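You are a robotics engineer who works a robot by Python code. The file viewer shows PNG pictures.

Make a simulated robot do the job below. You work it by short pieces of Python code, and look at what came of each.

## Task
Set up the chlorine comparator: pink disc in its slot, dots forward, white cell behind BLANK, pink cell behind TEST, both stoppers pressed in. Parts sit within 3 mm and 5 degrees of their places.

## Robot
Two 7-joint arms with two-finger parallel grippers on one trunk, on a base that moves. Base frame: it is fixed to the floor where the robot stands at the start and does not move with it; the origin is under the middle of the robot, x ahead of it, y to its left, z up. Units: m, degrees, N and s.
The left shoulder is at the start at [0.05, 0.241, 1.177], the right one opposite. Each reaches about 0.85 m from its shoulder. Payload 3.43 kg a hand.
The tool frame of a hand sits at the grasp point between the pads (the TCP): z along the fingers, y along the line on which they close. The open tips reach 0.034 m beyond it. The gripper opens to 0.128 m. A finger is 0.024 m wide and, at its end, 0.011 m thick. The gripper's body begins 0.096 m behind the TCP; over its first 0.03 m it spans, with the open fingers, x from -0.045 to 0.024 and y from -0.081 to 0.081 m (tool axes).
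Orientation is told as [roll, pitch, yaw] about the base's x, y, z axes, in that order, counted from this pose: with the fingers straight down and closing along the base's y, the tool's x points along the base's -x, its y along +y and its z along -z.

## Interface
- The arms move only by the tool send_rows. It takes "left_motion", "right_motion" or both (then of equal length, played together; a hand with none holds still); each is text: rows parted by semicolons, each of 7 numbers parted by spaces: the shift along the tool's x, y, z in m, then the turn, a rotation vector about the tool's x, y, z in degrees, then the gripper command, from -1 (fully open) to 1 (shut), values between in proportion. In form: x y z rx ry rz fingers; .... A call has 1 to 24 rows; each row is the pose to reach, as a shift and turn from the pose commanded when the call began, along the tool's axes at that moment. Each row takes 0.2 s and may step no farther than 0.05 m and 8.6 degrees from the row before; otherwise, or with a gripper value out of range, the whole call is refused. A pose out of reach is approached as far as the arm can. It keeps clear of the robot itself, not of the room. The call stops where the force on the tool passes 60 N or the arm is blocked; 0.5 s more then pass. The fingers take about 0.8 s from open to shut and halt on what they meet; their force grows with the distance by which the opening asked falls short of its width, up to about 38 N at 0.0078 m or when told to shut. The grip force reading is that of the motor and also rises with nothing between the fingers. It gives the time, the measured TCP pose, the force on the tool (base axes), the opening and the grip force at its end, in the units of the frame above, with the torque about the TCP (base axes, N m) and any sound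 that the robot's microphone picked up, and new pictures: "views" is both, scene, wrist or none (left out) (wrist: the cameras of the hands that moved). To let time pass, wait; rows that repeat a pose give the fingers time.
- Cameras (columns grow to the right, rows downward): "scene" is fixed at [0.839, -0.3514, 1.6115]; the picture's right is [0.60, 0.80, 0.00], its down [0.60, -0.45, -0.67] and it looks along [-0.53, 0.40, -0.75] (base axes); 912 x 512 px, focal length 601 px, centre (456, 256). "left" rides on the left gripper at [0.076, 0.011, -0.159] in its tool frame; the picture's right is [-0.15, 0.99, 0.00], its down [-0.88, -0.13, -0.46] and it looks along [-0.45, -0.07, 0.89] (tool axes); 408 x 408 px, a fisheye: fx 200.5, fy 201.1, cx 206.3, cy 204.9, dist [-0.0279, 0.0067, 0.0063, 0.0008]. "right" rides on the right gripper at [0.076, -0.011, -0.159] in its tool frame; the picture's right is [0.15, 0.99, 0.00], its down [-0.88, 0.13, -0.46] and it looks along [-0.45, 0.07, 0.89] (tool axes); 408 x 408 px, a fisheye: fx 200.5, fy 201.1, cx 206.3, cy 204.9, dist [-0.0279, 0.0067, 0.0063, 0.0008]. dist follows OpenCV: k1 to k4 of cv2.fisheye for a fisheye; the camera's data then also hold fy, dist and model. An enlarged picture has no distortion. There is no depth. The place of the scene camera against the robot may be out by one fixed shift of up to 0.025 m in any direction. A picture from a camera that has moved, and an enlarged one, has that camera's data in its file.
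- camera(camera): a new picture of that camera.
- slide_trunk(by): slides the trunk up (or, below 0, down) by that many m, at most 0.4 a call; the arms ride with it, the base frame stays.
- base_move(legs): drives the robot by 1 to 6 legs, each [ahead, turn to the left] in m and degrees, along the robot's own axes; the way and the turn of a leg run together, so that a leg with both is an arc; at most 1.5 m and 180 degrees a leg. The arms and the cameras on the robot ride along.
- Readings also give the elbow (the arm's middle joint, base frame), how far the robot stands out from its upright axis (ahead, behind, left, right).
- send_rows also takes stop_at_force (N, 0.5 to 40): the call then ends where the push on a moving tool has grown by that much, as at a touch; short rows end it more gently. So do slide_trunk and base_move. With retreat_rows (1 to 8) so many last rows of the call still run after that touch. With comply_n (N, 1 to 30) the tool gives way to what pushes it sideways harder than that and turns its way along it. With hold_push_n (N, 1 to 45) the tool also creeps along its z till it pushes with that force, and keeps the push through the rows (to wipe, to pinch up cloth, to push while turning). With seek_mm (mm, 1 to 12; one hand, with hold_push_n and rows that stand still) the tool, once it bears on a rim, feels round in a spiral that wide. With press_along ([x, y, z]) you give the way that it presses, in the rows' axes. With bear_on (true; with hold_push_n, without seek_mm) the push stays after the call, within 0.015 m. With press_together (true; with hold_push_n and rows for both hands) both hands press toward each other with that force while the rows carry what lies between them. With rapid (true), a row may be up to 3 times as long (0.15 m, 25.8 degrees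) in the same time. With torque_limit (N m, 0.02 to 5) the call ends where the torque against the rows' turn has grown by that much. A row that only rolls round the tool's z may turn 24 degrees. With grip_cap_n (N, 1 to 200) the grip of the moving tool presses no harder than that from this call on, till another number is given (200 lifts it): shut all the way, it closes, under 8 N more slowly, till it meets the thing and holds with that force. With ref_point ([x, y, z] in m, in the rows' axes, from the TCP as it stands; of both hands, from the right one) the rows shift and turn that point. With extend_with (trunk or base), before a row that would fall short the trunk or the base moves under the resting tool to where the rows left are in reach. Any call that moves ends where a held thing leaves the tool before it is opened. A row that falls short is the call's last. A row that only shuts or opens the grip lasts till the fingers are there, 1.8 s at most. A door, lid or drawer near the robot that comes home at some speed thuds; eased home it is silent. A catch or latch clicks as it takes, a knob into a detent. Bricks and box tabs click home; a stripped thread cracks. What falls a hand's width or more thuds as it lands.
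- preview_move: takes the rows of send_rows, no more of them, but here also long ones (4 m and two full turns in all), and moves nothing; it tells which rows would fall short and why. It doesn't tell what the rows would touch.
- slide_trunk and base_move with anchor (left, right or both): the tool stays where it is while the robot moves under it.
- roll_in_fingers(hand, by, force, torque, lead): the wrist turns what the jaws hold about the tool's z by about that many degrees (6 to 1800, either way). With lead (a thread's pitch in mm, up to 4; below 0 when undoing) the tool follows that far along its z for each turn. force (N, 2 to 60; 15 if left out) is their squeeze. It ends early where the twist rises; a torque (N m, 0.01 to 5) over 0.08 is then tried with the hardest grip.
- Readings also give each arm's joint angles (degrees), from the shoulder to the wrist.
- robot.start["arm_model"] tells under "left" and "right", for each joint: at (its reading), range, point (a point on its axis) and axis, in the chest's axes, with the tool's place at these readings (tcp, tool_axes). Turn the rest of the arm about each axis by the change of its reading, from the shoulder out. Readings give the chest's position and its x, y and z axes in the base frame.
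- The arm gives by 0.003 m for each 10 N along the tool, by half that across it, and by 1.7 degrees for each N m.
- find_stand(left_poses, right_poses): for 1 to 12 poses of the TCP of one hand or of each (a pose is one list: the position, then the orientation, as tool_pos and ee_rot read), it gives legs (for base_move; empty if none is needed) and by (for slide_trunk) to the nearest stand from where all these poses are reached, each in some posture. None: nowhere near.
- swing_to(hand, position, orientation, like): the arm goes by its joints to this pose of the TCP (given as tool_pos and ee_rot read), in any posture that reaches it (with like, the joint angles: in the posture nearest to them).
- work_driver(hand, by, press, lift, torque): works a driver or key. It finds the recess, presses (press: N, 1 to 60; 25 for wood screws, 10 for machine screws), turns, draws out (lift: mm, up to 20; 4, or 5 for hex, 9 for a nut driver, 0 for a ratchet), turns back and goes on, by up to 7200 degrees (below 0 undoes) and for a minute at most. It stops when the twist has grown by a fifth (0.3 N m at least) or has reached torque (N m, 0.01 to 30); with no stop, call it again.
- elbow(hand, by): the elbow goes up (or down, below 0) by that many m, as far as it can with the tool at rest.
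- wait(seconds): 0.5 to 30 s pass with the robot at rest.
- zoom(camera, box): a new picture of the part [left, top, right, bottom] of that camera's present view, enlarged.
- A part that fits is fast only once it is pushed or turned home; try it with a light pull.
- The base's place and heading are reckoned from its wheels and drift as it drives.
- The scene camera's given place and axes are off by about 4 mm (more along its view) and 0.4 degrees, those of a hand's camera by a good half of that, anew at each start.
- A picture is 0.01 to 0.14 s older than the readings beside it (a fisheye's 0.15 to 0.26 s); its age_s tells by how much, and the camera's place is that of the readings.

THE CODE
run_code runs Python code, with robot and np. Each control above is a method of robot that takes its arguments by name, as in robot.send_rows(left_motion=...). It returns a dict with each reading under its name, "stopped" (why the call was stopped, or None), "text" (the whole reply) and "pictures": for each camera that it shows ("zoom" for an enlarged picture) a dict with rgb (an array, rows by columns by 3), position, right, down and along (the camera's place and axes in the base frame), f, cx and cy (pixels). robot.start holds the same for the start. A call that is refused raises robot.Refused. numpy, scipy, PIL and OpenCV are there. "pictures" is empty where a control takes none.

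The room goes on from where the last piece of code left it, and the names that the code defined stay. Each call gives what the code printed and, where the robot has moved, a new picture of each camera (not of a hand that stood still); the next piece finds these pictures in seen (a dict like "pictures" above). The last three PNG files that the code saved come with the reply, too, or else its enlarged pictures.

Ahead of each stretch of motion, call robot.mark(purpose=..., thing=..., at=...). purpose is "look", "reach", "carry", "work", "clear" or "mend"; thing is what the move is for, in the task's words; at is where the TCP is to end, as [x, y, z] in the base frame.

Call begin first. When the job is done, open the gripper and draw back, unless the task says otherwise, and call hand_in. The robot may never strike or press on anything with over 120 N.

Request:
begin()

```text
The code runs in /workdir/runs/start0.
time_s: 0.0
left_tool_pos: [0.3696, 0.0389, 1.2289]
left_ee_rot: [0.0, 0.1, 0.0]
left_contact_force: [0.0, 0.3, 0.3]
left_ft_torque: [0.01, -0.01, 0.02]
left_grip_width: 0.1278
left_grasp_force: 0.1
left_joint angles: [119.6, 14.8, -72.9, 85.0, 119.2, -114.6, 81.2]
left_elbow: [0.311, 0.3029, 1.3289]
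right_tool_pos: [0.3176, -0.1966, 1.1743]
right_ee_rot: [0.0, 0.0, 0.1]
right_contact_force: [0.3, 0.6, -1.2]
right_ft_torque: [-0.01, -0.02, -0.01]
right_grip_width: 0.1281
right_grasp_force: 0.0
right_joint angles: [113.2, 47.3, -68.6, 116.2, -55.9, 115.2, -100.2]
right_elbow: [0.2548, -0.4533, 1.272]
trunk travel left (down, up): [-0.348, 0.053]
robot x, y, heading: [-0.0005, 0.0013, -0.0]
stands out: [0.416, 0.28, 0.368, 0.523]
chest position: [0.0003, -0.0006, 1.1772]
chest axes: [[1.0, 0.0, 0.0], [0.0, 1.0, 0.0], [0.0, 0.0, 1.0]]
at 0 s; pictures: scene, right, left
```

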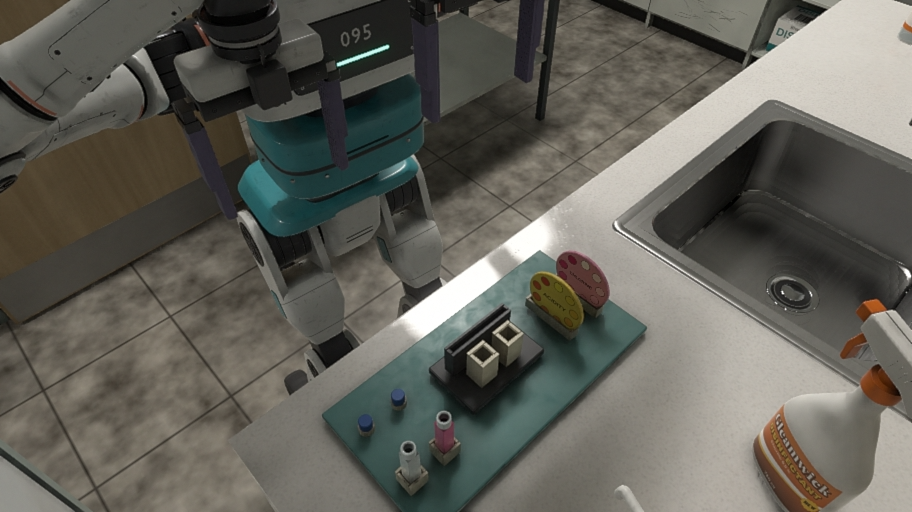

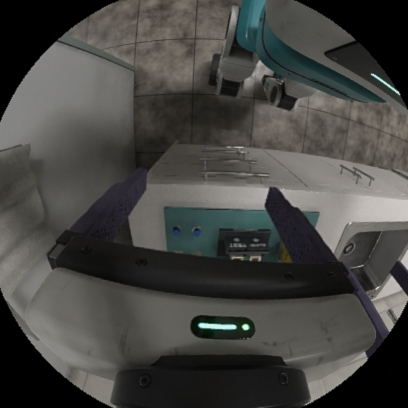

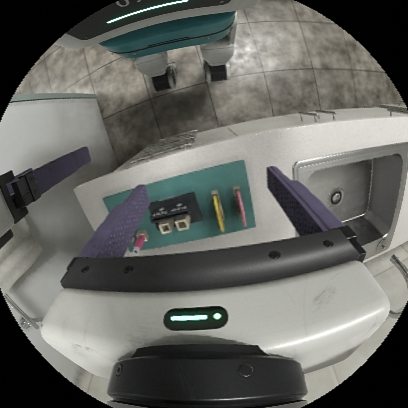

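```python
import cv2, json
from PIL import Image
print(robot.start.keys())
for k,v in robot.start['pictures'].items():
    print(k,{a:(b if a!='rgb' else b.shape) for a,b in v.items()})
print(robot.start['arm_model'])
Z={}
Z['s1']=robot.zoom(camera='scene',box=[420,290,560,420])['pictures']['zoom']
Z['s2']=robot.zoom(camera='scene',box=[510,235,630,350])['pictures']['zoom']
Z['s3']=robot.zoom(camera='scene',box=[340,375,480,505])['pictures']['zoom']
for k,v in Z.items():
    print(k,{a:(b if a!='rgb' else b.shape) for a,b in v.items()})
```

```text
dict_keys(['stopped', 'text', 'time_s', 'left_tool_pos', 'left_ee_rot', 'left_contact_force', 'left_ft_torque', 'left_grip_width', 'left_grasp_force', 'left_joint angles', 'left_elbow', 'right_tool_pos', 'right_ee_rot', 'right_contact_force', 'right_ft_torque', 'right_grip_width', 'right_grasp_force', 'right_joint angles', 'right_elbow', 'trunk travel left (down, up)', 'robot x, y, heading', 'stands out', 'chest position', 'chest axes', 'pictures', 'arm_model'])
scene {'position': array([ 0.839 , -0.3514,  1.6115]), 'right': array([0.6009, 0.7993, 0.    ]), 'down': array([ 0.5967, -0.4486, -0.6654]), 'along': array([-0.5318,  0.3999, -0.7465]), 'f': 600.7, 'cx': 456.0, 'cy': 256.0, 'age_s': 0.095, 'rgb': (512, 912, 3)}
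right {'position': array([ 0.2405, -0.2088,  1.3324]), 'right': array([-0.1456,  0.9893, -0.0015]), 'down': array([0.88  , 0.1301, 0.4567]), 'along': array([ 0.452 ,  0.0652, -0.8896]), 'f': 200.5, 'cx': 206.3, 'cy': 204.9, 'fy': 201.1, 'dist': array([-0.0279,  0.0067,  0.0063,  0.0008]), 'model': 'fisheye', 'age_s': 0.217, 'rgb': (408, 408, 3)}
left {'position': array([0.2955, 0.0522, 1.3902]), 'right': array([ 0.1462,  0.9893, -0.0024]), 'down': array([ 0.8808, -0.1291,  0.4555]), 'along': array([ 0.4503, -0.0687, -0.8902]), 'f': 200.5, 'cx': 206.3, 'cy': 204.9, 'fy': 201.1, 'dist': array([-0.0279,  0.0067,  0.0063,  0.0008]), 'model': 'fisheye', 'age_s': 0.216, 'rgb': (408, 408, 3)}
{'left': {'at': [119.58, 14.83, -72.93, 85.0, 119.15, -114.57, 81.16], 'range': [[-66.0, 170.0], [-23.0, 147.0], [-147.0, 147.0], [2.0, 144.0], [-164.0, 164.0], [-115.0, 115.0], [-172.0, 172.0]], 'point': [[0.05, 0.1768, 0.0], [0.05, 0.2412, 0.0], [0.1282, 0.265, 0.0444], [0.312, 0.302, 0.1555], [0.3421, 0.2225, 0.2043], [0.3709, 0.0393, 0.2892], [0.3708, 0.0392, 0.2342]], 'axis': [[0.0, -1.0, 0.0], [-0.4936, 0.0, 0.8697], [-0.8407, -0.256, -0.4772], [0.5372, -0.2838, -0.7942], [-0.1409, 0.8983, -0.4163], [-0.988, -0.1548, 0.0004], [0.0003, 0.0005, 1.0]], 'slides': [False, False, False, False, False, False, False], 'tcp': [0.3708, 0.0391, 0.0532], 'tool_axes': [[-1.0, -0.0011, 0.0003], [-0.0011, 1.0, -0.0005], [-0.0003, -0.0005, -1.0]]}, 'right': {'at': [113.23, 47.33, -68.59, 116.18, -55.94, 115.16, -100.22], 'range': [[-66.0, 170.0], [-23.0, 147.0], [-147.0, 147.0], [2.0, 144.0], [-164.0, 164.0], [-115.0, 115.0], [-172.0, 172.0]], 'point': [[0.05, -0.1767, 0.0], [0.05, -0.2411, 0.0], [0.1079, -0.3095, 0.0249], [0.2528, -0.4565, 0.095], [0.2837, -0.3786, 0.1459], [0.3164, -0.1969, 0.2327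], [0.3164, -0.1969, 0.1777]], 'axis': [[0.0, -1.0, 0.0], [0.3943, 0.0, -0.919], [0.6228, -0.7353, 0.2673], [-0.6137, -0.2474, 0.7498], [0.1606, 0.8907, 0.4253], [-0.9841, 0.1774, -0.0001], [0.0001, 0.0001, -1.0]], 'slides': [False, False, False, False, False, False, False], 'tcp': [0.3164, -0.1969, -0.0033], 'tool_axes': [[-1.0, 0.0, -0.0001], [0.0, 1.0, 0.0001], [0.0001, 0.0001, -1.0]]}}
s1 {'position': array([ 0.839 , -0.3514,  1.6115]), 'right': array([0.6009, 0.7993, 0.    ]), 'down': array([ 0.5967, -0.4486, -0.6654]), 'along': array([-0.5318,  0.3999, -0.7465]), 'f': 2366.0, 'cx': 322.1, 'cy': -133.9, 'age_s': 0.095, 'rgb': (512, 912, 3)}
s2 {'position': array([ 0.839 , -0.3514,  1.6115]), 'right': array([0.6009, 0.7993, 0.    ]), 'down': array([ 0.5967, -0.4486, -0.6654]), 'along': array([-0.5318,  0.3999, -0.7465]), 'f': 2674.6, 'cx': -51.5, 'cy': 93.5, 'age_s': 0.095, 'rgb': (512, 912, 3)}
s3 {'position': array([ 0.839 , -0.3514,  1.6115]), 'right': array([0.6009, 0.7993, 0.    ]), 'down': array([ 0.5967, -0.4486, -0.6654]), 'along': array([-0.5318,  0.3999, -0.7465]), 'f': 2366.0, 'cx': 637.2, 'cy': -468.7, 'age_s': 0.095, 'rgb': (512, 912, 3)}
at 0 s; pictures: 002_zoom.png, 003_zoom.png, 004_zoom.png
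```

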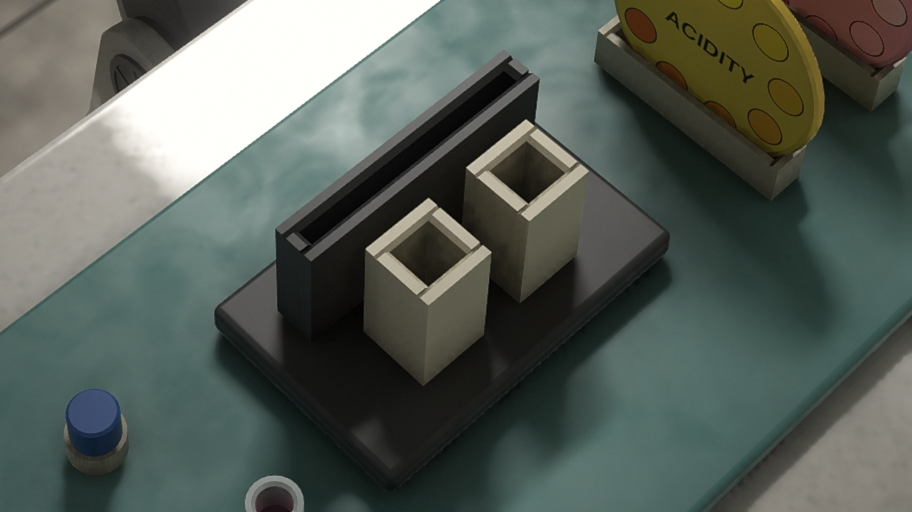

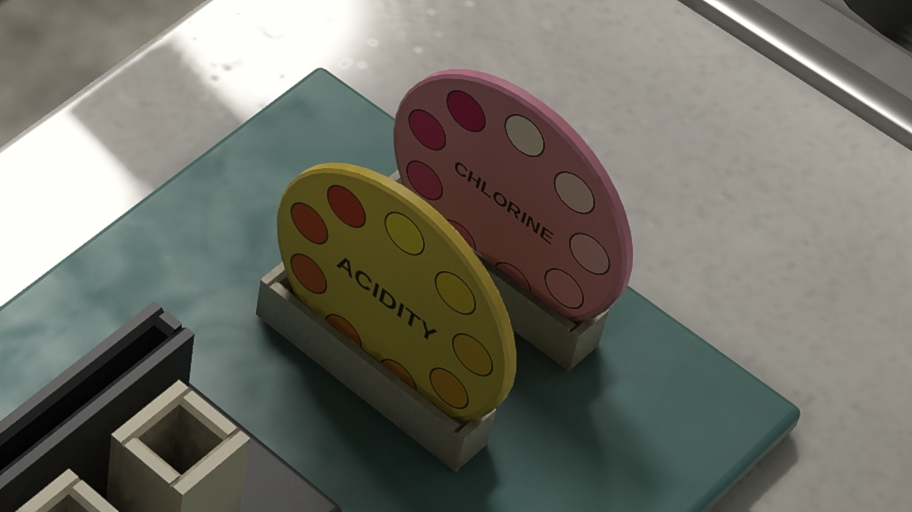

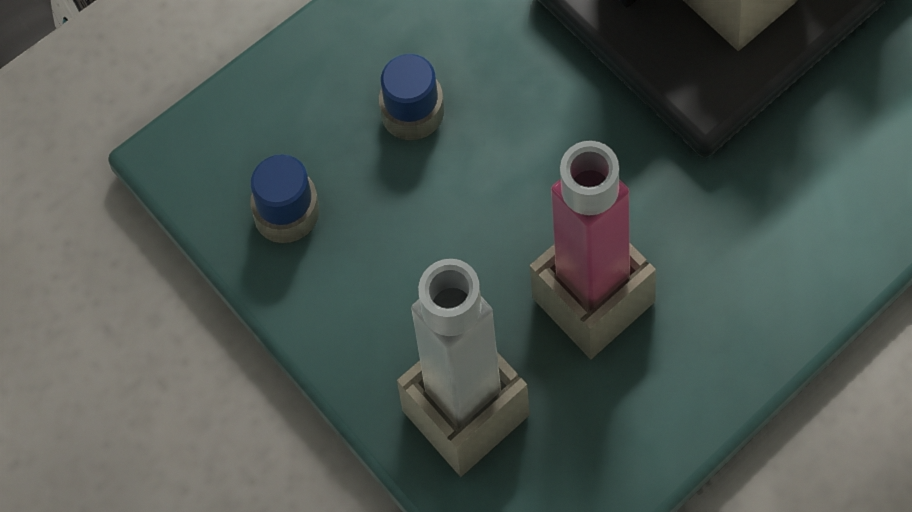

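```python
Z['r1']=robot.zoom(camera='right',box=[210,205,280,275])['pictures']['zoom']
Z['l1']=robot.zoom(camera='left',box=[140,180,210,250])['pictures']['zoom']
Z['l2']=robot.zoom(camera='left',box=[195,170,265,240])['pictures']['zoom']
for k in ['r1','l1','l2']:
    v=Z[k];print(k,{a:(b if a!='rgb' else b.shape) for a,b in v.items()})
```

```text
r1 {'position': array([ 0.2405, -0.2088,  1.3324]), 'right': array([-0.1456,  0.9893, -0.0015]), 'down': array([0.88  , 0.1301, 0.4567]), 'along': array([ 0.452 ,  0.0652, -0.8896]), 'f': 1052.3, 'cx': -19.5, 'cy': 0.9, 'age_s': 0.217, 'rgb': (408, 408, 3)}
l1 {'position': array([0.2955, 0.0522, 1.3902]), 'right': array([ 0.1462,  0.9893, -0.0024]), 'down': array([ 0.8808, -0.1291,  0.4555]), 'along': array([ 0.4503, -0.0687, -0.8902]), 'f': 1102.5, 'cx': 386.9, 'cy': 144.0, 'age_s': 0.216, 'rgb': (408, 408, 3)}
l2 {'position': array([0.2955, 0.0522, 1.3902]), 'right': array([ 0.1462,  0.9893, -0.0024]), 'down': array([ 0.8808, -0.1291,  0.4555]), 'along': array([ 0.4503, -0.0687, -0.8902]), 'f': 1122.4, 'cx': 64.4, 'cy': 203.1, 'age_s': 0.216, 'rgb': (408, 408, 3)}
at 0 s; pictures: 005_zoom.png, 006_zoom.png, 007_zoom.png
```

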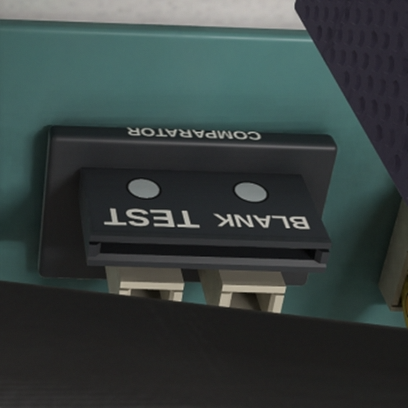

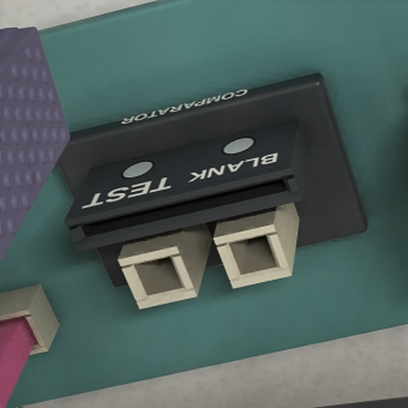

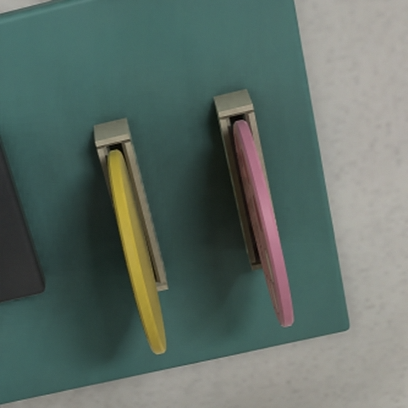

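```python
def ray(c,u,v):
    if c.get('model')=='fisheye':
        K=np.array([[c['f'],0,c['cx']],[0,c['fy'],c['cy']],[0,0,1]])
        p=cv2.fisheye.undistortPoints(np.array([[[u,v]]],float),K,np.array(c['dist'],float))[0,0]
        x,y=p
    else:
        x=(u-c['cx'])/c['f'];y=(v-c['cy'])/c['f']
    d=x*np.array(c['right'])+y*np.array(c['down'])+np.array(c['along'])
    return np.array(c['position'],float),d/np.linalg.norm(d)
def tri(*obs):
    A=np.zeros((3,3));b=np.zeros(3);R=[]
    for c,u,v in obs:
        o,d=ray(c,u,v);M=np.eye(3)-np.outer(d,d);A+=M;b+=M@o;R.append((o,M))
    p=np.linalg.solve(A,b)
    return p,[round(1000*np.linalg.norm(M@(p-o)),1) for o,M in R]
def onz(c,u,v,z):
    o,d=ray(c,u,v);return o+d*(z-o[2])/d[2]
def proj(c,P):
    P=np.atleast_2d(P)-np.array(c['position'])
    x=P@np.array(c['right']);y=P@np.array(c['down']);z=P@np.array(c['along'])
    if c.get('model')=='fisheye':
        r=np.hypot(x,y);th=np.arctan2(r,z);k=c['dist']
        td=th*(1+k[0]*th**2+k[1]*th**4+k[2]*th**6+k[3]*th**8)
        return np.c_[c['cx']+c['f']*td*x/r,c['cy']+c['fy']*td*y/r]
    return np.c_[c['cx']+c['f']*x/z,c['cy']+c['f']*y/z]
np.set_printoptions(precision=4,suppress=True,linewidth=150)
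s1,s2,s3,r1,l1,l2=[Z[k] for k in ['s1','s2','s3','r1','l1','l2']]
print('test well +x-y',tri((s1,427,305),(l1,139,308)))
print('test well +x+y',tri((s1,491,251),(l1,197,295)))
print('blank +x-y',tri((s1,527,221),(l1,234,287)))
print('blank +x+y',tri((s1,588,170),(l1,292,275)))
print('slot -x-y',tri((s1,276,231),(l1,66,221),(r1,88,236)),tri((l1,66,221),(r1,88,236)))
print('slot -x+y',tri((s1,506,51),(l1,293,171),(r1,331,243)),tri((l1,293,171),(r1,331,243)))
print('mat +x+y',tri((s2,800,410),(l2,349,329)))
Z['r2']=robot.zoom(camera='right',box=[155,200,223,268])['pictures']['zoom']
Z['l3']=robot.zoom(camera='left',box=[105,200,173,268])['pictures']['zoom']
```

```text
test well +x-y (array([ 0.5595, -0.0994,  0.9928]), [np.float64(1.9), np.float64(1.9)])
test well +x+y (array([ 0.5564, -0.0723,  0.9932]), [np.float64(1.6), np.float64(1.6)])
blank +x-y (array([ 0.5546, -0.0559,  0.9927]), [np.float64(2.0), np.float64(2.0)])
blank +x+y (array([ 0.5518, -0.0292,  0.9937]), [np.float64(1.5), np.float64(1.5)])
slot -x-y (array([ 0.5126, -0.1215,  0.9927]), [np.float64(2.4), np.float64(4.0), np.float64(3.3)]) (array([ 0.5196, -0.122 ,  0.9833]), [np.float64(1.4), np.float64(1.4)])
slot -x+y (array([ 0.5021, -0.0215,  0.9933]), [np.float64(2.2), np.float64(3.3), np.float64(3.6)]) (array([ 0.5087, -0.0202,  0.9839]), [np.float64(0.7), np.float64(0.7)])
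mat +x+y (array([0.6163, 0.1442, 0.9309]), [np.float64(0.3), np.float64(0.3)])
at 0 s; pictures: 008_zoom.png, 009_zoom.png
```

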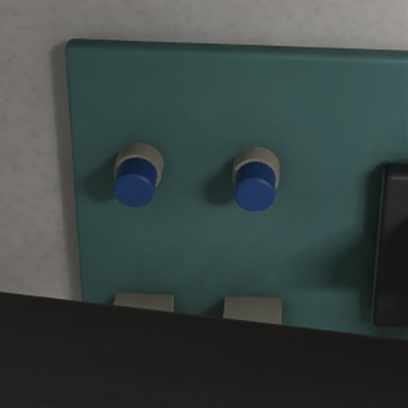

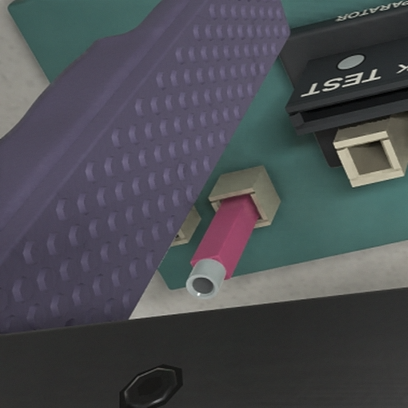

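```python
def zoomat(cam,u,v,h=43):
    w=h*912/512 if cam=='scene' else h
    return robot.zoom(camera=cam,box=[int(u-w),int(v-h),int(u+w),int(v+h)])['pictures']['zoom']
def show(c,name,box=None,s=2,pts=None,lines=None,gamma=1.0,grid=50):
    im=c['rgb']
    if box is None: box=[0,0,im.shape[1],im.shape[0]]
    x0,y0,x1,y1=box
    im=im[y0:y1,x0:x1]
    im=(255*(im/255.)**gamma).astype(np.uint8)
    im=cv2.resize(im,None,fx=s,fy=s,interpolation=cv2.INTER_CUBIC).copy()
    T=lambda p:(int(round(((p[0]-x0+.5)*s-.5)*16)),int(round(((p[1]-y0+.5)*s-.5)*16)))
    if grid:
        for x in range((x0//grid+1)*grid,x1,grid):
            X=int((x-x0+.5)*s);cv2.line(im,(X,0),(X,8),(255,255,0),1);cv2.putText(im,str(x),(X-12,20),0,.4,(255,255,0),1)
        for y in range((y0//grid+1)*grid,y1,grid):
            Y=int((y-y0+.5)*s);cv2.line(im,(0,Y),(8,Y),(255,255,0),1);cv2.putText(im,str(y),(10,Y+4),0,.4,(255,255,0),1)
    if lines is not None:
        for a,b in lines:
            cv2.line(im,T(a),T(b),(0,255,0),1,cv2.LINE_AA,4)
    if pts is not None:
        for p in pts: cv2.circle(im,T(p),24,(255,0,0),-1,cv2.LINE_AA,4)
    Image.fromarray(im).save(name+'.png')
Z['s4']=zoomat('scene',484,346)
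show(Z['s4'],'a',box=[200,0,720,512],s=2,gamma=.7)
show(l1,'b',box=[40,60,380,330],s=3,gamma=.6)
show(r1,'c',box=[20,100,360,330],s=3,gamma=.6)
print({a:b for a,b in Z['s4'].items() if a!='rgb'})
```

```text
{'position': array([ 0.839 , -0.3514,  1.6115]), 'right': array([0.6009, 0.7993, 0.    ]), 'down': array([ 0.5967, -0.4486, -0.6654]), 'along': array([-0.5318,  0.3999, -0.7465]), 'f': 3576.4, 'cx': 292.3, 'cy': -279.8, 'age_s': 0.095}
at 0 s; pictures: a.png, b.png, c.png
```

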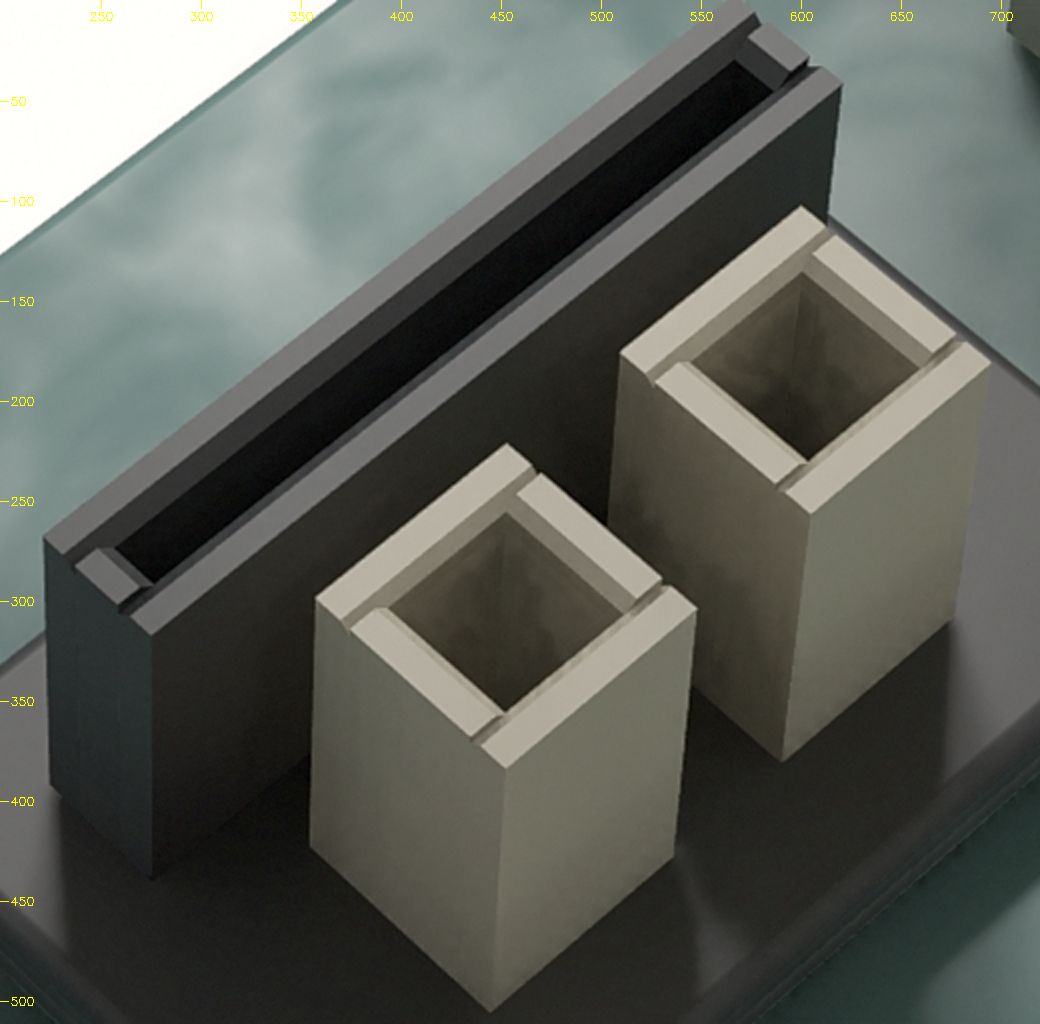

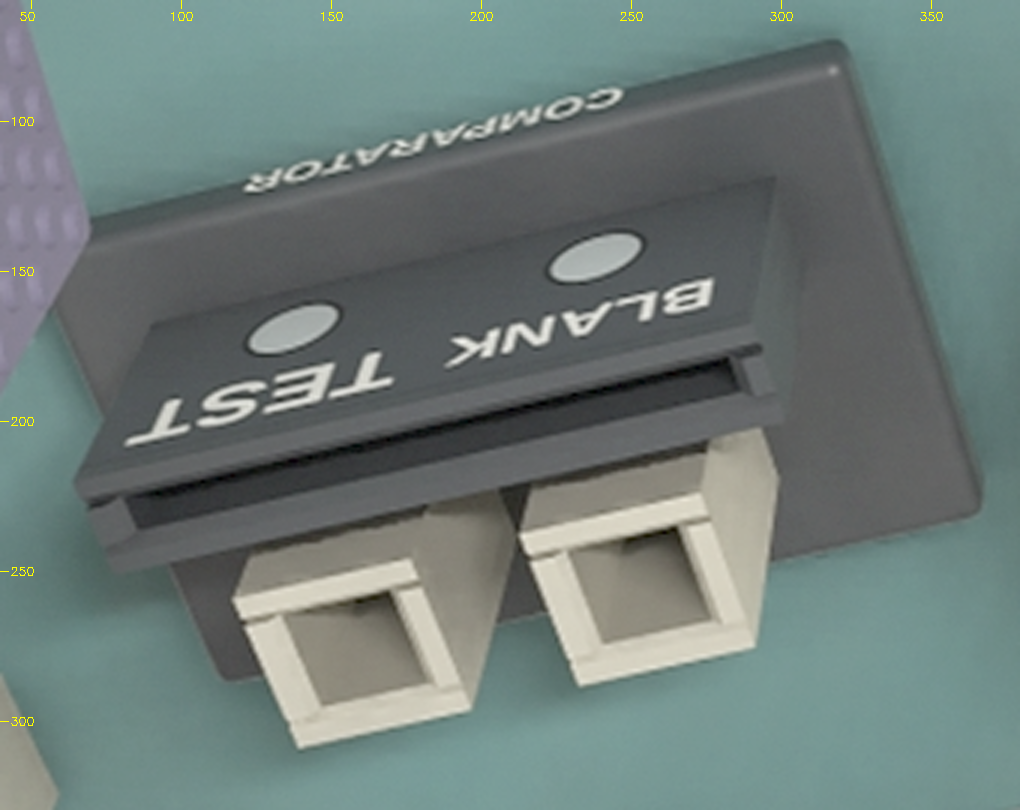

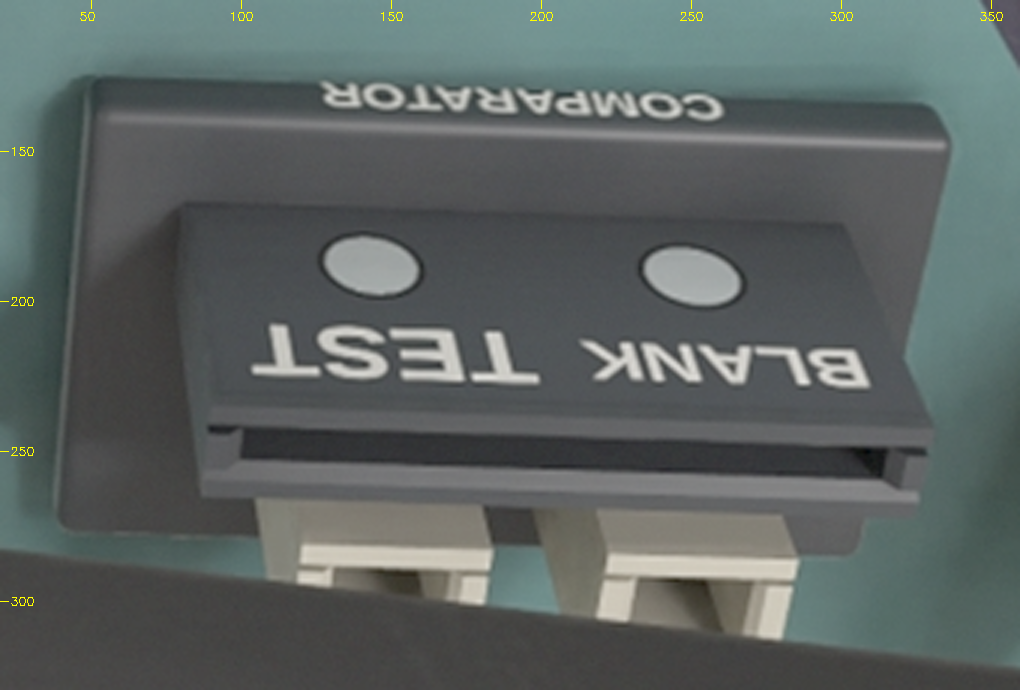

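```python
Z['s5']=zoomat('scene',428,452)
Z['s6']=zoomat('scene',382,412)
Z['s7']=zoomat('scene',570,294,45)
show(Z['s5'],'a',box=[220,0,700,512],s=2,gamma=.7)
show(Z['s6'],'b',box=[270,90,640,420],s=3,gamma=.7)
show(Z['s7'],'c',box=[190,0,710,512],s=2,gamma=.7)
```

```text
at 0 s; pictures: a.png, b.png, c.png
```

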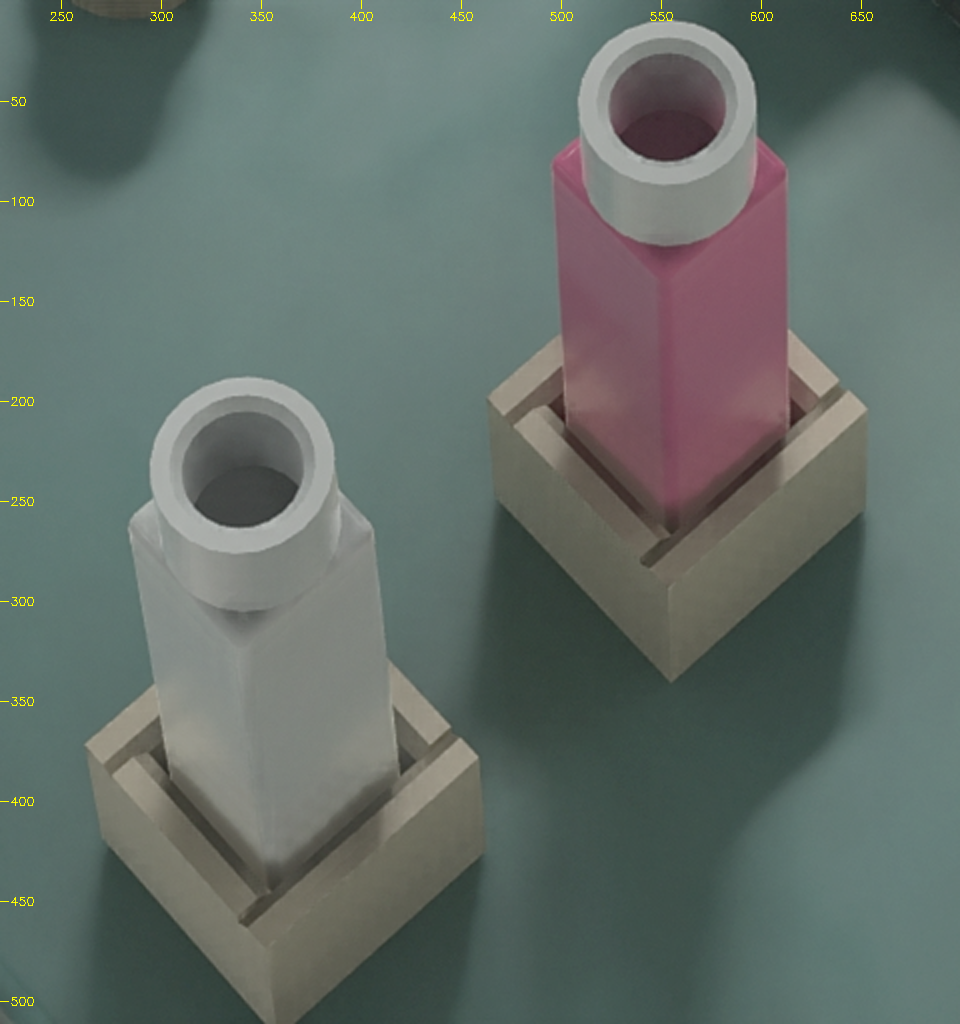

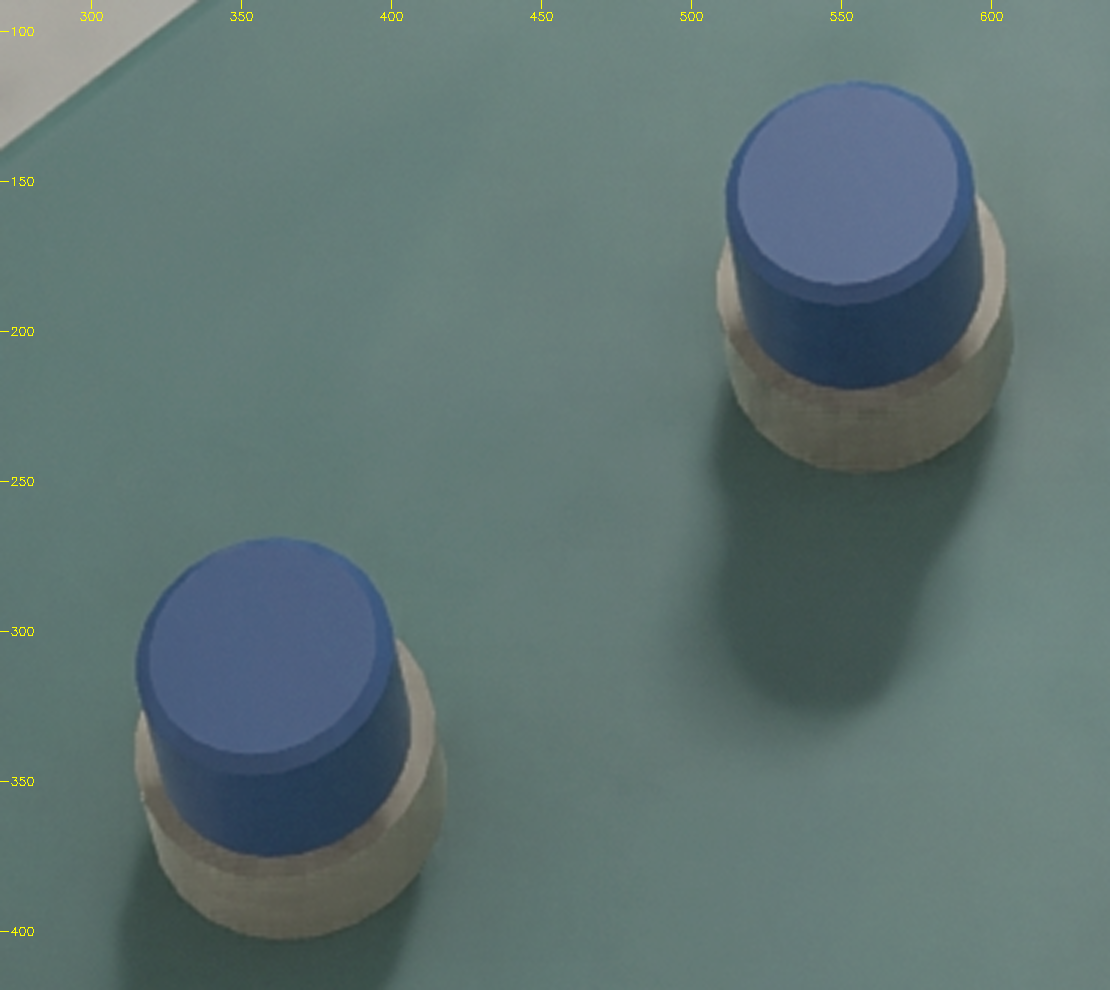

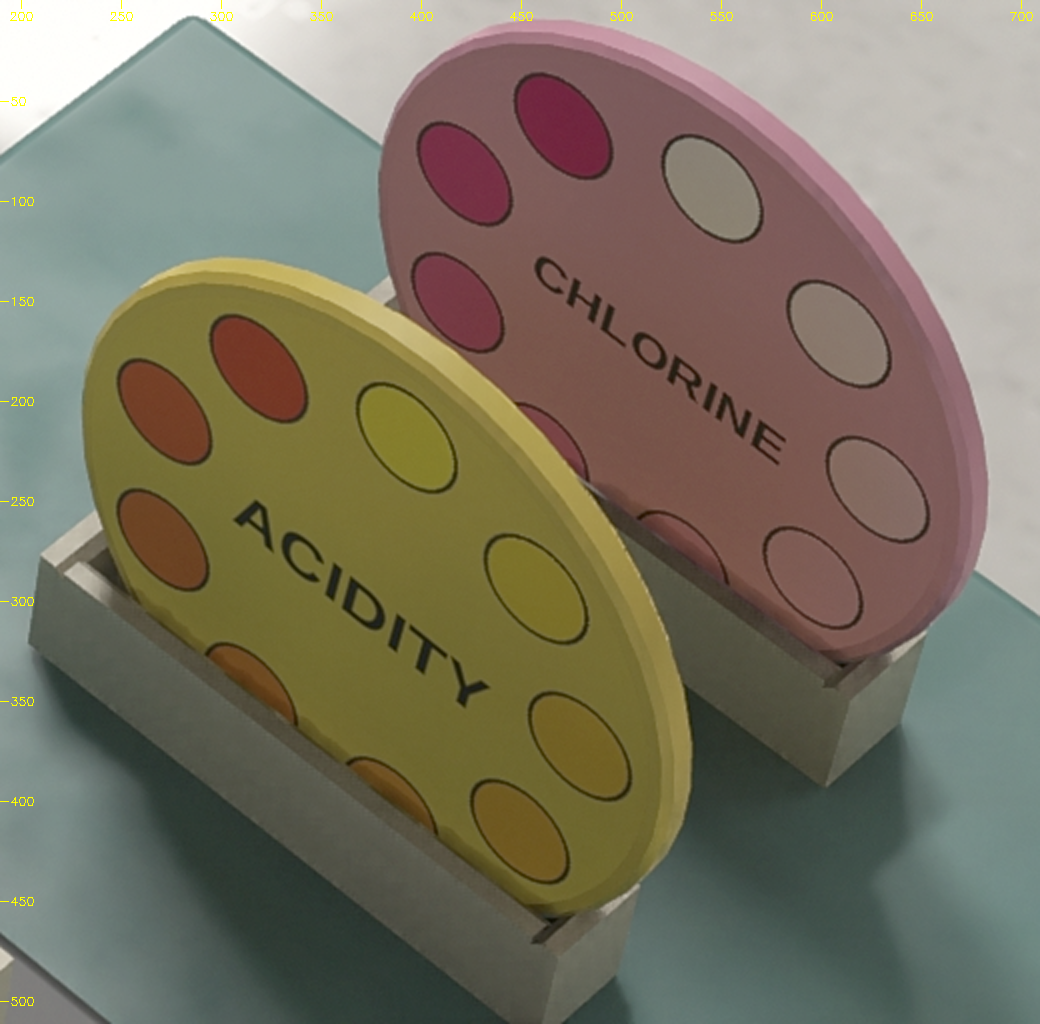

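```python
show(Z['l2'],'a',box=[70,70,370,370],s=3,gamma=.7)
show(Z['l3'],'b',box=[150,140,310,310],s=5,gamma=.7)
show(Z['r2'],'c',box=[50,20,400,340],s=3,gamma=.6)
```

```text
at 0 s; pictures: a.png, b.png, c.png
```

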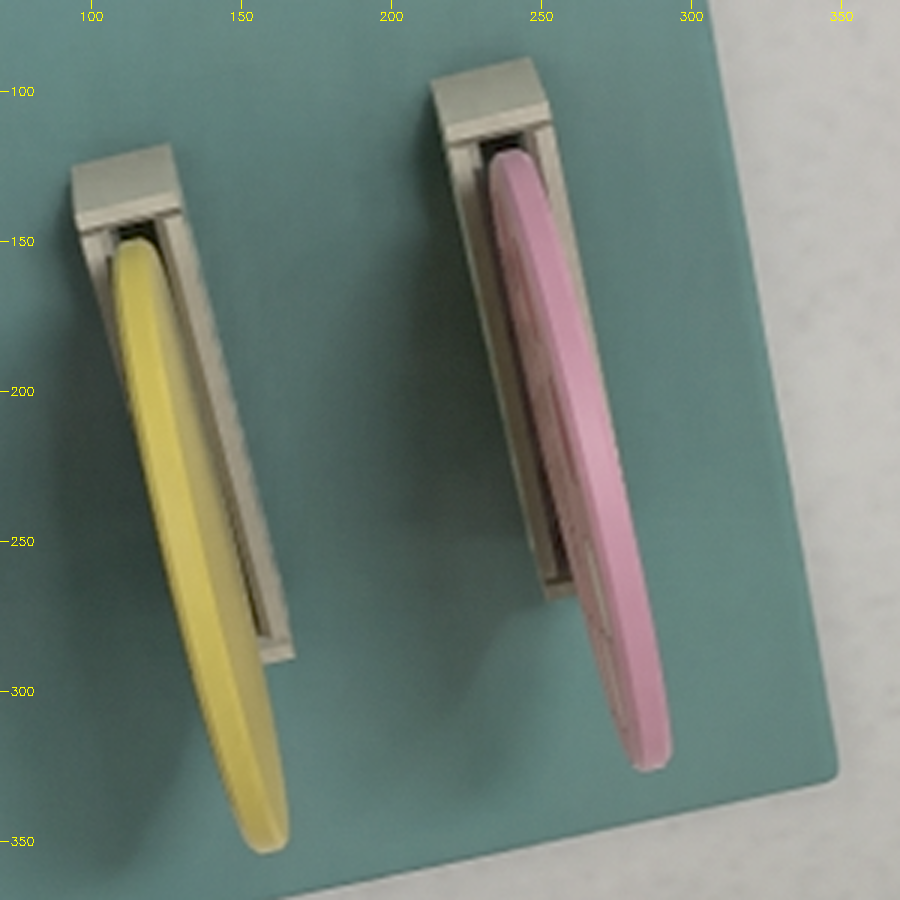

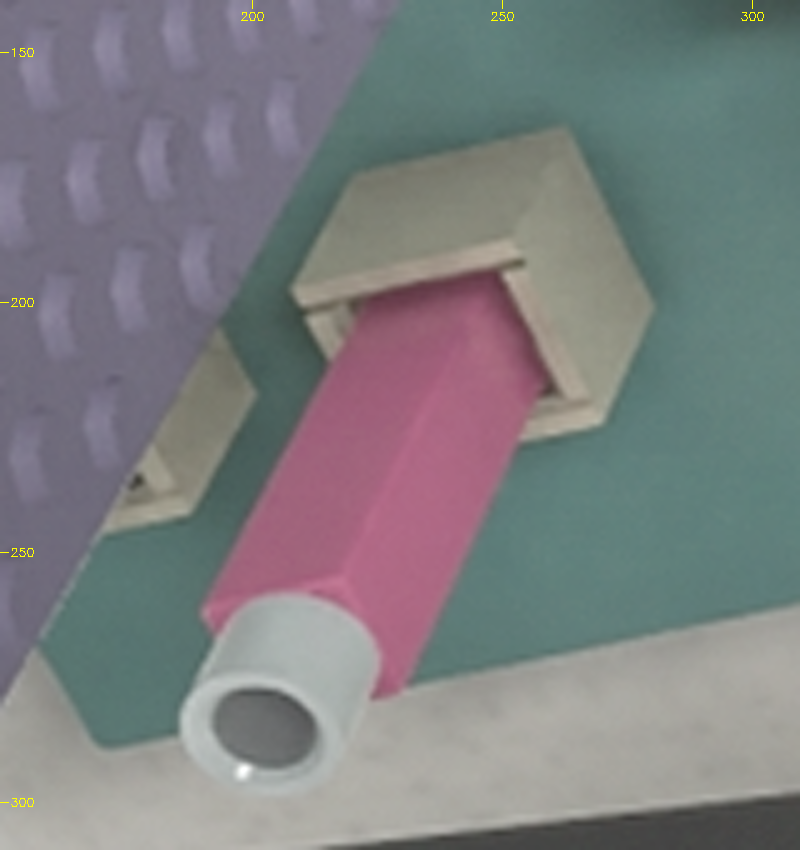

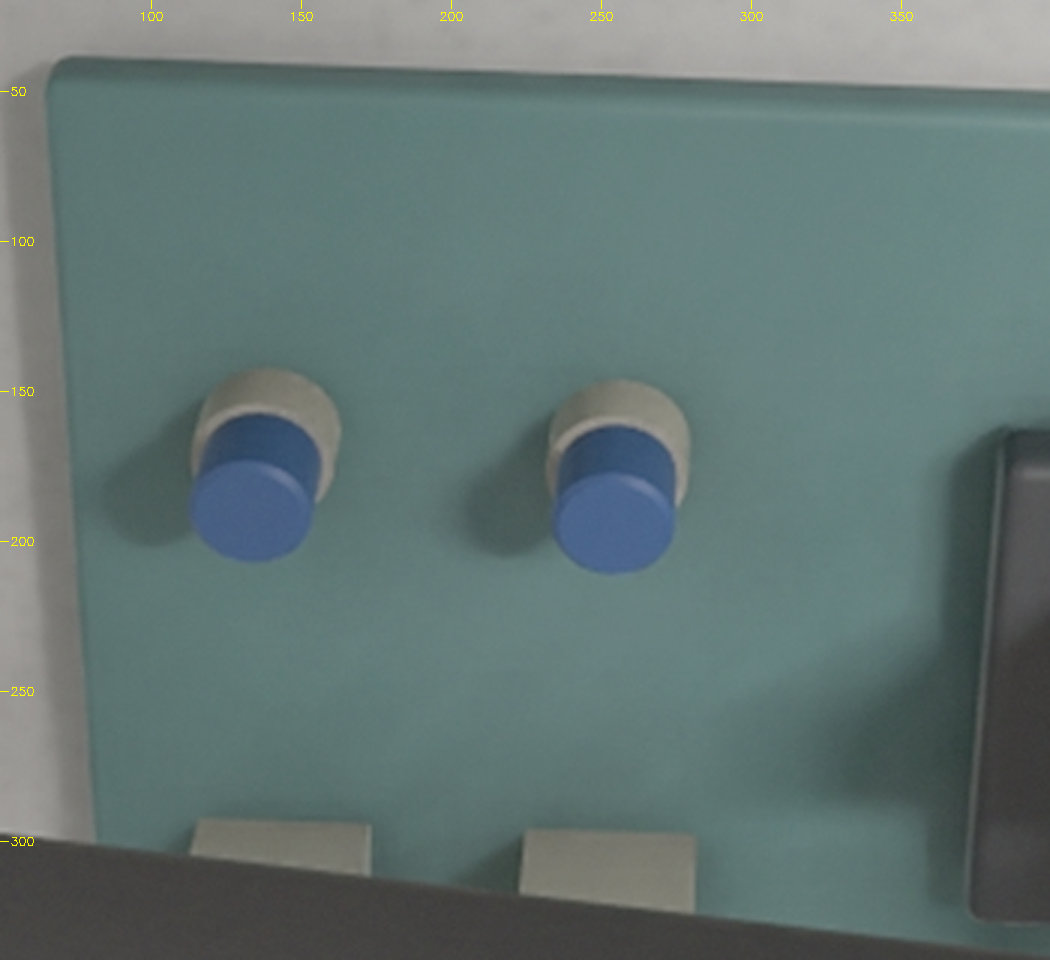

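```python
from scipy.spatial.transform import Rotation as Rot
from scipy.optimize import least_squares
P0=dict(ox=.545,oy=-.066,psi=np.radians(6),zm=.93,zb=.942,zw=.99,zs=.99,ww=.0135,wy=.022,sx=-.028,shx=.008,shy=.05,
        hx=.03,hyP=-.12,hyW=-.17,hw=.0135,zh=.95,dx=0,dyP=.16,dyY=.11,dhx=.04,dhy=.008,zd=.95,winy=.022,winz=.96,
        st1x=-.05,st1y=-.12,st2x=-.05,st2y=-.17,zst=.96,nPx=.03,nPy=-.12,nWx=.03,nWy=-.17,zn=1.02)
for c in 'slr':
    for a in ['tx','ty','tz','rx','ry','rz']: P0[c+a]=0.
def L2W(p,x,y,z):
    c,s=np.cos(p['psi']),np.sin(p['psi']);return np.array([p['ox']+c*x-s*y,p['oy']+s*x+c*y,z])
def W2L(p,P):
    c,s=np.cos(p['psi']),np.sin(p['psi']);dx,dy=P[0]-p['ox'],P[1]-p['oy'];return np.array([c*dx+s*dy,-s*dx+c*dy,P[2]])
def pt(p,n):
    k,*r=n.split(':')
    if r:
        a=1 if r[0][0]=='+' else -1;b=1 if r[0][1]=='+' else -1;top=r[0][2]=='t'
    if k=='T': return L2W(p,a*p['ww'],-p['wy']+b*p['ww'],p['zw'] if top else p['zb'])
    if k=='B': return L2W(p,a*p['ww'],p['wy']+b*p['ww'],p['zw'] if top else p['zb'])
    if k=='S': return L2W(p,p['sx']+a*p['shx'],b*p['shy'],p['zs'] if top else p['zb'])
    if k in('HP','HW'): return L2W(p,p['hx']+a*p['hw'],p['hy'+k[1]]+b*p['hw'],p['zh'] if top else p['zm'])
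    if k in('DP','DY'): return L2W(p,p['dx']+a*p['dhx'],p['dy'+k[1]]+b*p['dhy'],p['zd'] if top else p['zm'])
    if k=='winT': return L2W(p,p['sx']-p['shx'],-p['winy'],p['winz'])
    if k=='winB': return L2W(p,p['sx']-p['shx'],p['winy'],p['winz'])
    if k in('st1','st2'): return L2W(p,p[k+'x'],p[k+'y'],p['zst'])
    if k in('nP','nW'): return L2W(p,p[k+'x'],p[k+'y'],p['zn'])
def cc(p,key,c=None):
    c=dict(Z[key] if c is None else c);k=key[0]
    R=np.c_[c['right'],c['down'],c['along']]
    c['position']=np.array(c['position'])+R@np.array([p[k+'tx'],p[k+'ty'],p[k+'tz']])
    R=R@Rot.from_rotvec([p[k+'rx'],p[k+'ry'],p[k+'rz']]).as_matrix()
    c['right'],c['down'],c['along']=R.T
    return c
OBS=[]
def add(key,x0,y0,s,d):
    for n,(X,Y) in d.items(): OBS.append((key,n,x0+X/s,y0+Y/s))
add('s4',200,0,2,{'T:--t':(316,597),'T:-+t':(507,443),'T:++t':(697,608),'T:+-t':(506,768),'T:--b':(310,846),'T:+-b':(491,1012),'T:++b':(674,856),
 'B:--t':(620,353),'B:-+t':(801,206),'B:++t':(991,362),'B:+-t':(811,514),'B:+-b':(783,762),'B:++b':(955,618),
 'S:--t':(43,537),'S:+-t':(152,634),'S:++t':(843,84),'S:--b':(50,785),'S:+-b':(152,880)})
add('l1',40,60,3,{'T:--t':(233,599),'T:-+t':(411,559),'T:++t':(472,708),'T:+-t':(299,749),'B:--t':(519,534),'B:-+t':(702,491),'B:++t':(756,646),'B:+-t':(579,687),
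 'S:--t':(75,482),'S:-+t':(757,322),'S:++t':(783,421),'S:+-t':(116,573),'S:-+b':(775,177),'S:--b':(152,324),'winT':(294,329),'winB':(596,257)})
add('r1',20,100,3,{'T:--t':(301,543),'T:-+t':(493,548),'B:--t':(607,553),'B:-+t':(798,559),'S:--t':(209,405),'S:-+t':(934,427),'S:++t':(918,515),'S:+-t':(201,496),'S:--b':(182,203),'S:-+b':(843,223),'winT':(372,265),'winB':(692,276)})
add('s5',220,0,2,{'HP:--t':(487,399),'HP:++t':(868,408),'HP:+-t':(669,587),'HP:--b':(496,499),'HP:+-b':(672,683),'HP:++b':(864,510),
 'HW:--t':(85,744),'HW:++t':(478,756),'HW:+-t':(264,946),'HW:--b':(103,839),'HW:++b':(484,851),'nP':(667,102),'nW':(242,465)})
add('s6',270,90,3,{'st1':(848,183),'st2':(263,646)})
add('s7',190,0,2,{'DY:--t':(41,557),'DY:--b':(28,642),'DY:+-t':(556,952),'DY:++t':(640,886),'DY:++b':(616,978),'DP:+-t':(849,697),'DP:+-b':(826,787),'DP:++b':(901,724),'DP:++t':(927,634)})
add('l2',70,70,3,{'DY:--b':(72,167),'DY:-+b':(170,144),'DY:--t':(75,215),'DY:-+t':(180,192),'DY:++t':(295,657),'DP:--b':(431,81),'DP:-+b':(530,58),'DP:--t':(444,128),'DP:-+t':(549,104),'DP:+-t':(549,601)})
add('l3',150,140,5,{'HP:--t':(291,291),'HP:-+t':(514,238),'HP:++t':(603,424),'HP:--b':(355,175),'HP:-+b':(567,126),'HP:++b':(655,305),'HW:++b':(257,392),'HW:++t':(190,515),'nP':(263,731)})
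add('r2',50,20,3,{'st2':(251,515),'st1':(614,527),'HW:--b':(196,819),'HW:-+b':(371,824),'HP:--b':(525,829),'HP:-+b':(696,835)})
def fit(P0,verbose=True):
    names=list(P0)
    def res(x):
        p=dict(zip(names,x));r=[];C={}
        for key,n,u,v in OBS:
            if key not in C: C[key]=cc(p,key)
            r+=list((proj(C[key],pt(p,n))[0]-[u,v])/0.7)
        for k,st,sr in(('s',.012,.4),('l',.002,.25),('r',.002,.25)):
            r+=[p[k+a]/st for a in('tx','ty','tz')]+[p[k+a]/np.radians(sr) for a in('rx','ry','rz')]
        for f in EXTRA: r+=list(np.atleast_1d(f(p)))
        return np.array(r)
    s=least_squares(res,[P0[n] for n in names],x_scale=1e-3,loss='soft_l1',f_scale=2)
    p=dict(zip(names,s.x));sd=np.sqrt(np.diag(np.linalg.pinv(s.jac.T@s.jac)))
    if verbose:
        print(' '.join(f"{n}={p[n]*1000:.1f}({e*1000:.1f})" for n,e in zip(names,sd)),'psi deg',np.degrees(p['psi']))
        r=s.fun[:2*len(OBS)].reshape(-1,2)*.7
        print('rms',np.sqrt((r**2).mean()),[(o[0],o[1],x.round(1)) for o,x in zip(OBS,r) if np.abs(x).max()>1.5])
    return p
EXTRA=[]
p=fit(P0)
for h in('left','right'):
    c=robot.start['pictures'][h];print(h,np.array(c['position'])-robot.start[h+'_tool_pos'])
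```

```text
ox=549.1(3.2) oy=-67.1(1.7) psi=108.6(3.0) zm=924.4(4.9) zb=938.6(4.8) zw=986.1(4.3) zs=985.9(4.3) ww=13.6(0.1) wy=21.9(0.2) sx=-29.9(0.3) shx=8.0(0.1) shy=50.6(0.5) hx=38.1(0.4) hyP=-119.7(1.2) hyW=-169.5(1.7) hw=12.9(0.1) zh=946.7(4.7) dx=-2.1(0.2) dyP=169.6(1.7) dyY=114.7(1.2) dhx=40.8(0.4) dhy=7.4(0.1) zd=942.6(4.7) winy=23.9(0.3) winz=953.0(4.6) st1x=-47.0(0.5) st1y=-119.4(1.2) st2x=-46.9(0.5) st2y=-169.2(1.7) zst=946.1(4.7) nPx=38.1(0.4) nPy=-119.8(1.2) nWx=38.2(0.5) nWy=-169.6(1.7) zn=1007.8(4.1) stx=5.1(2.8) sty=16.7(3.9) stz=1.6(6.2) srx=9.9(2.2) sry=-0.8(2.3) srz=-0.7(2.3) ltx=-0.7(1.9) lty=0.9(1.6) ltz=-0.7(1.5) lrx=0.5(2.6) lry=0.5(2.0) lrz=0.9(2.7) rtx=0.9(1.9) rty=-0.8(1.7) rtz=0.4(1.5) rrx=0.7(3.2) rry=-0.1(2.6) rrz=-0.8(2.6) psi deg 6.220391816281111
rms 0.511969415806901 [('l1', 'S:-+t', array([-1.6,  0.6])), ('s7', 'DY:--b', array([0.4, 1.9])), ('s7', 'DY:+-t', array([1.2, 2.2])), ('s7', 'DY:++b', array([ 0.1, -2. ])), ('l2', 'DY:-+t', array([-1.7,  0. ]))]
left [-0.0741  0.0133  0.1613]
right [-0.0771 -0.0122  0.1581]
at 0 s; pictures: none, as the robot has not moved
```

```python
c=cc(p,'s7')
dots={-40:(563,126),-80:(465,173),-120:(458,302),0:(712,188),40:(839,334),80:(878,489),120:(813,578)}
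def onplane(c,u,v,P,n):
    o,d=ray(c,u,v);return o+d*((P-o)@n)/(d@n)
ex=L2W(p,1,0,0)-L2W(p,0,0,0);ey=L2W(p,0,1,0)-L2W(p,0,0,0);ez=np.array([0,0,1.])
Pp=L2W(p,0,p['dyP']-.0025,0)
for a,(X,Y) in dots.items(): print(a,W2L(p,onplane(c,190+X/2,Y/2,Pp,ey)))
def circ(Q):
    A=np.c_[2*Q,np.ones(len(Q))];s=np.linalg.lstsq(A,(Q**2).sum(1),rcond=None)[0];return s[:2],np.sqrt(s[2]+s[:2]@s[:2])
print(circ(np.array([W2L(p,onplane(c,190+X/2,Y/2,Pp,ey))[[0,2]] for X,Y in dots.values()])))
def circle_lines(c,C,a,b,r,n=48):
    t=np.linspace(0,2*np.pi,n+1);q=proj(c,C+r*(np.outer(np.cos(t),a)+np.outer(np.sin(t),b)))-.5
    return list(zip(q[:-1],q[1:]))
cen,rr=circ(np.array([W2L(p,onplane(c,190+X/2,Y/2,Pp,ey))[[0,2]] for X,Y in dots.values()]))
for key,nm,box,s in(('s7','a',[190,0,710,512],2),('l2','b',[70,70,370,370],3)):
    c=cc(p,key);L=[]
    for dy in(-.0025,.0025):L+=circle_lines(c,L2W(p,cen[0],p['dyP']+dy,cen[1]),ex,ez,.045)
    show(c,nm,box=box,s=s,lines=L,gamma=.7)
c=cc(p,'s5')
def dist(c,a,b,z): return np.linalg.norm(onz(c,*a,z)-onz(c,*b,z))
f=lambda X,Y:(220+X/2,Y/2)
print('neck OD',dist(c,f(578,102),f(756,102),p['zn']),'chamfer',dist(c,f(597,102),f(738,102),p['zn']),'ID',dist(c,f(609,108),f(726,108),p['zn']-.002))
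for zz in(.992,.994,.996): print(zz,[W2L(p,onz(c,*f(*q),zz)) for q in[(553,163),(787,166),(665,281)]])
c=cc(p,'s6');f=lambda X,Y:(270+X/3,90+Y/3)
print('stopper',dist(c,f(726,192),f(974,192),p['zst']-.001),'stand',dist(c,f(716,290),f(1006,280),p['zst']-.012))
for zz in(.930,.932,.934,.936): print(zz,np.linalg.norm(onz(c,*f(853,390),zz)[:2]-pt(p,'st1')[:2]))
psi=np.degrees(p['psi'])
print(robot.find_stand(left_poses=[[*L2W(p,-.002,.17,1.025),0,0,psi],[*L2W(p,-.03,0,1.10),0,0,psi-90],[*L2W(p,-.03,0,1.03),0,0,psi-90]],
  right_poses=[[*L2W(p,.038,-.17,1.02),0,0,psi],[*L2W(p,0,.022,1.11),0,0,psi],[*L2W(p,0,.022,1.03),0,0,psi],[*L2W(p,-.047,-.17,.968),0,0,psi]])['text'])
```

```text
-40 [-0.0195  0.1671  0.9949]
-80 [-0.0315  0.1671  0.9765]
-120 [-0.0289  0.1671  0.9545]
0 [0.0017 0.1671 1.0013]
40 [0.0223 0.1671 0.9926]
80 [0.0323 0.1671 0.9729]
120 [0.0273 0.1671 0.9513]
(array([0.0001, 0.969 ]), np.float64(0.032418137744395836))
neck OD 0.015983258659813586 chamfer 0.012660895671985766 ID 0.01053492040737064
0.992 [array([ 0.0293, -0.1261,  0.992 ]), array([ 0.0442, -0.1107,  0.992 ]), array([ 0.0448, -0.1264,  0.992 ])]
0.994 [array([ 0.0301, -0.1268,  0.994 ]), array([ 0.0449, -0.1114,  0.994 ]), array([ 0.0456, -0.127 ,  0.994 ])]
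0.996 [array([ 0.0309, -0.1274,  0.996 ]), array([ 0.0456, -0.1121,  0.996 ]), array([ 0.0463, -0.1277,  0.996 ])]
stopper 0.01688601454236643 stand 0.019913332560894163
0.93 0.006856502630314802
0.932 0.007925252567639655
0.934 0.009000595576646071
0.936 0.010080421902871789
legs: [[0.075, 0.0]]
by: 0.0
at 0 s; pictures: scene, a.png, b.png
```

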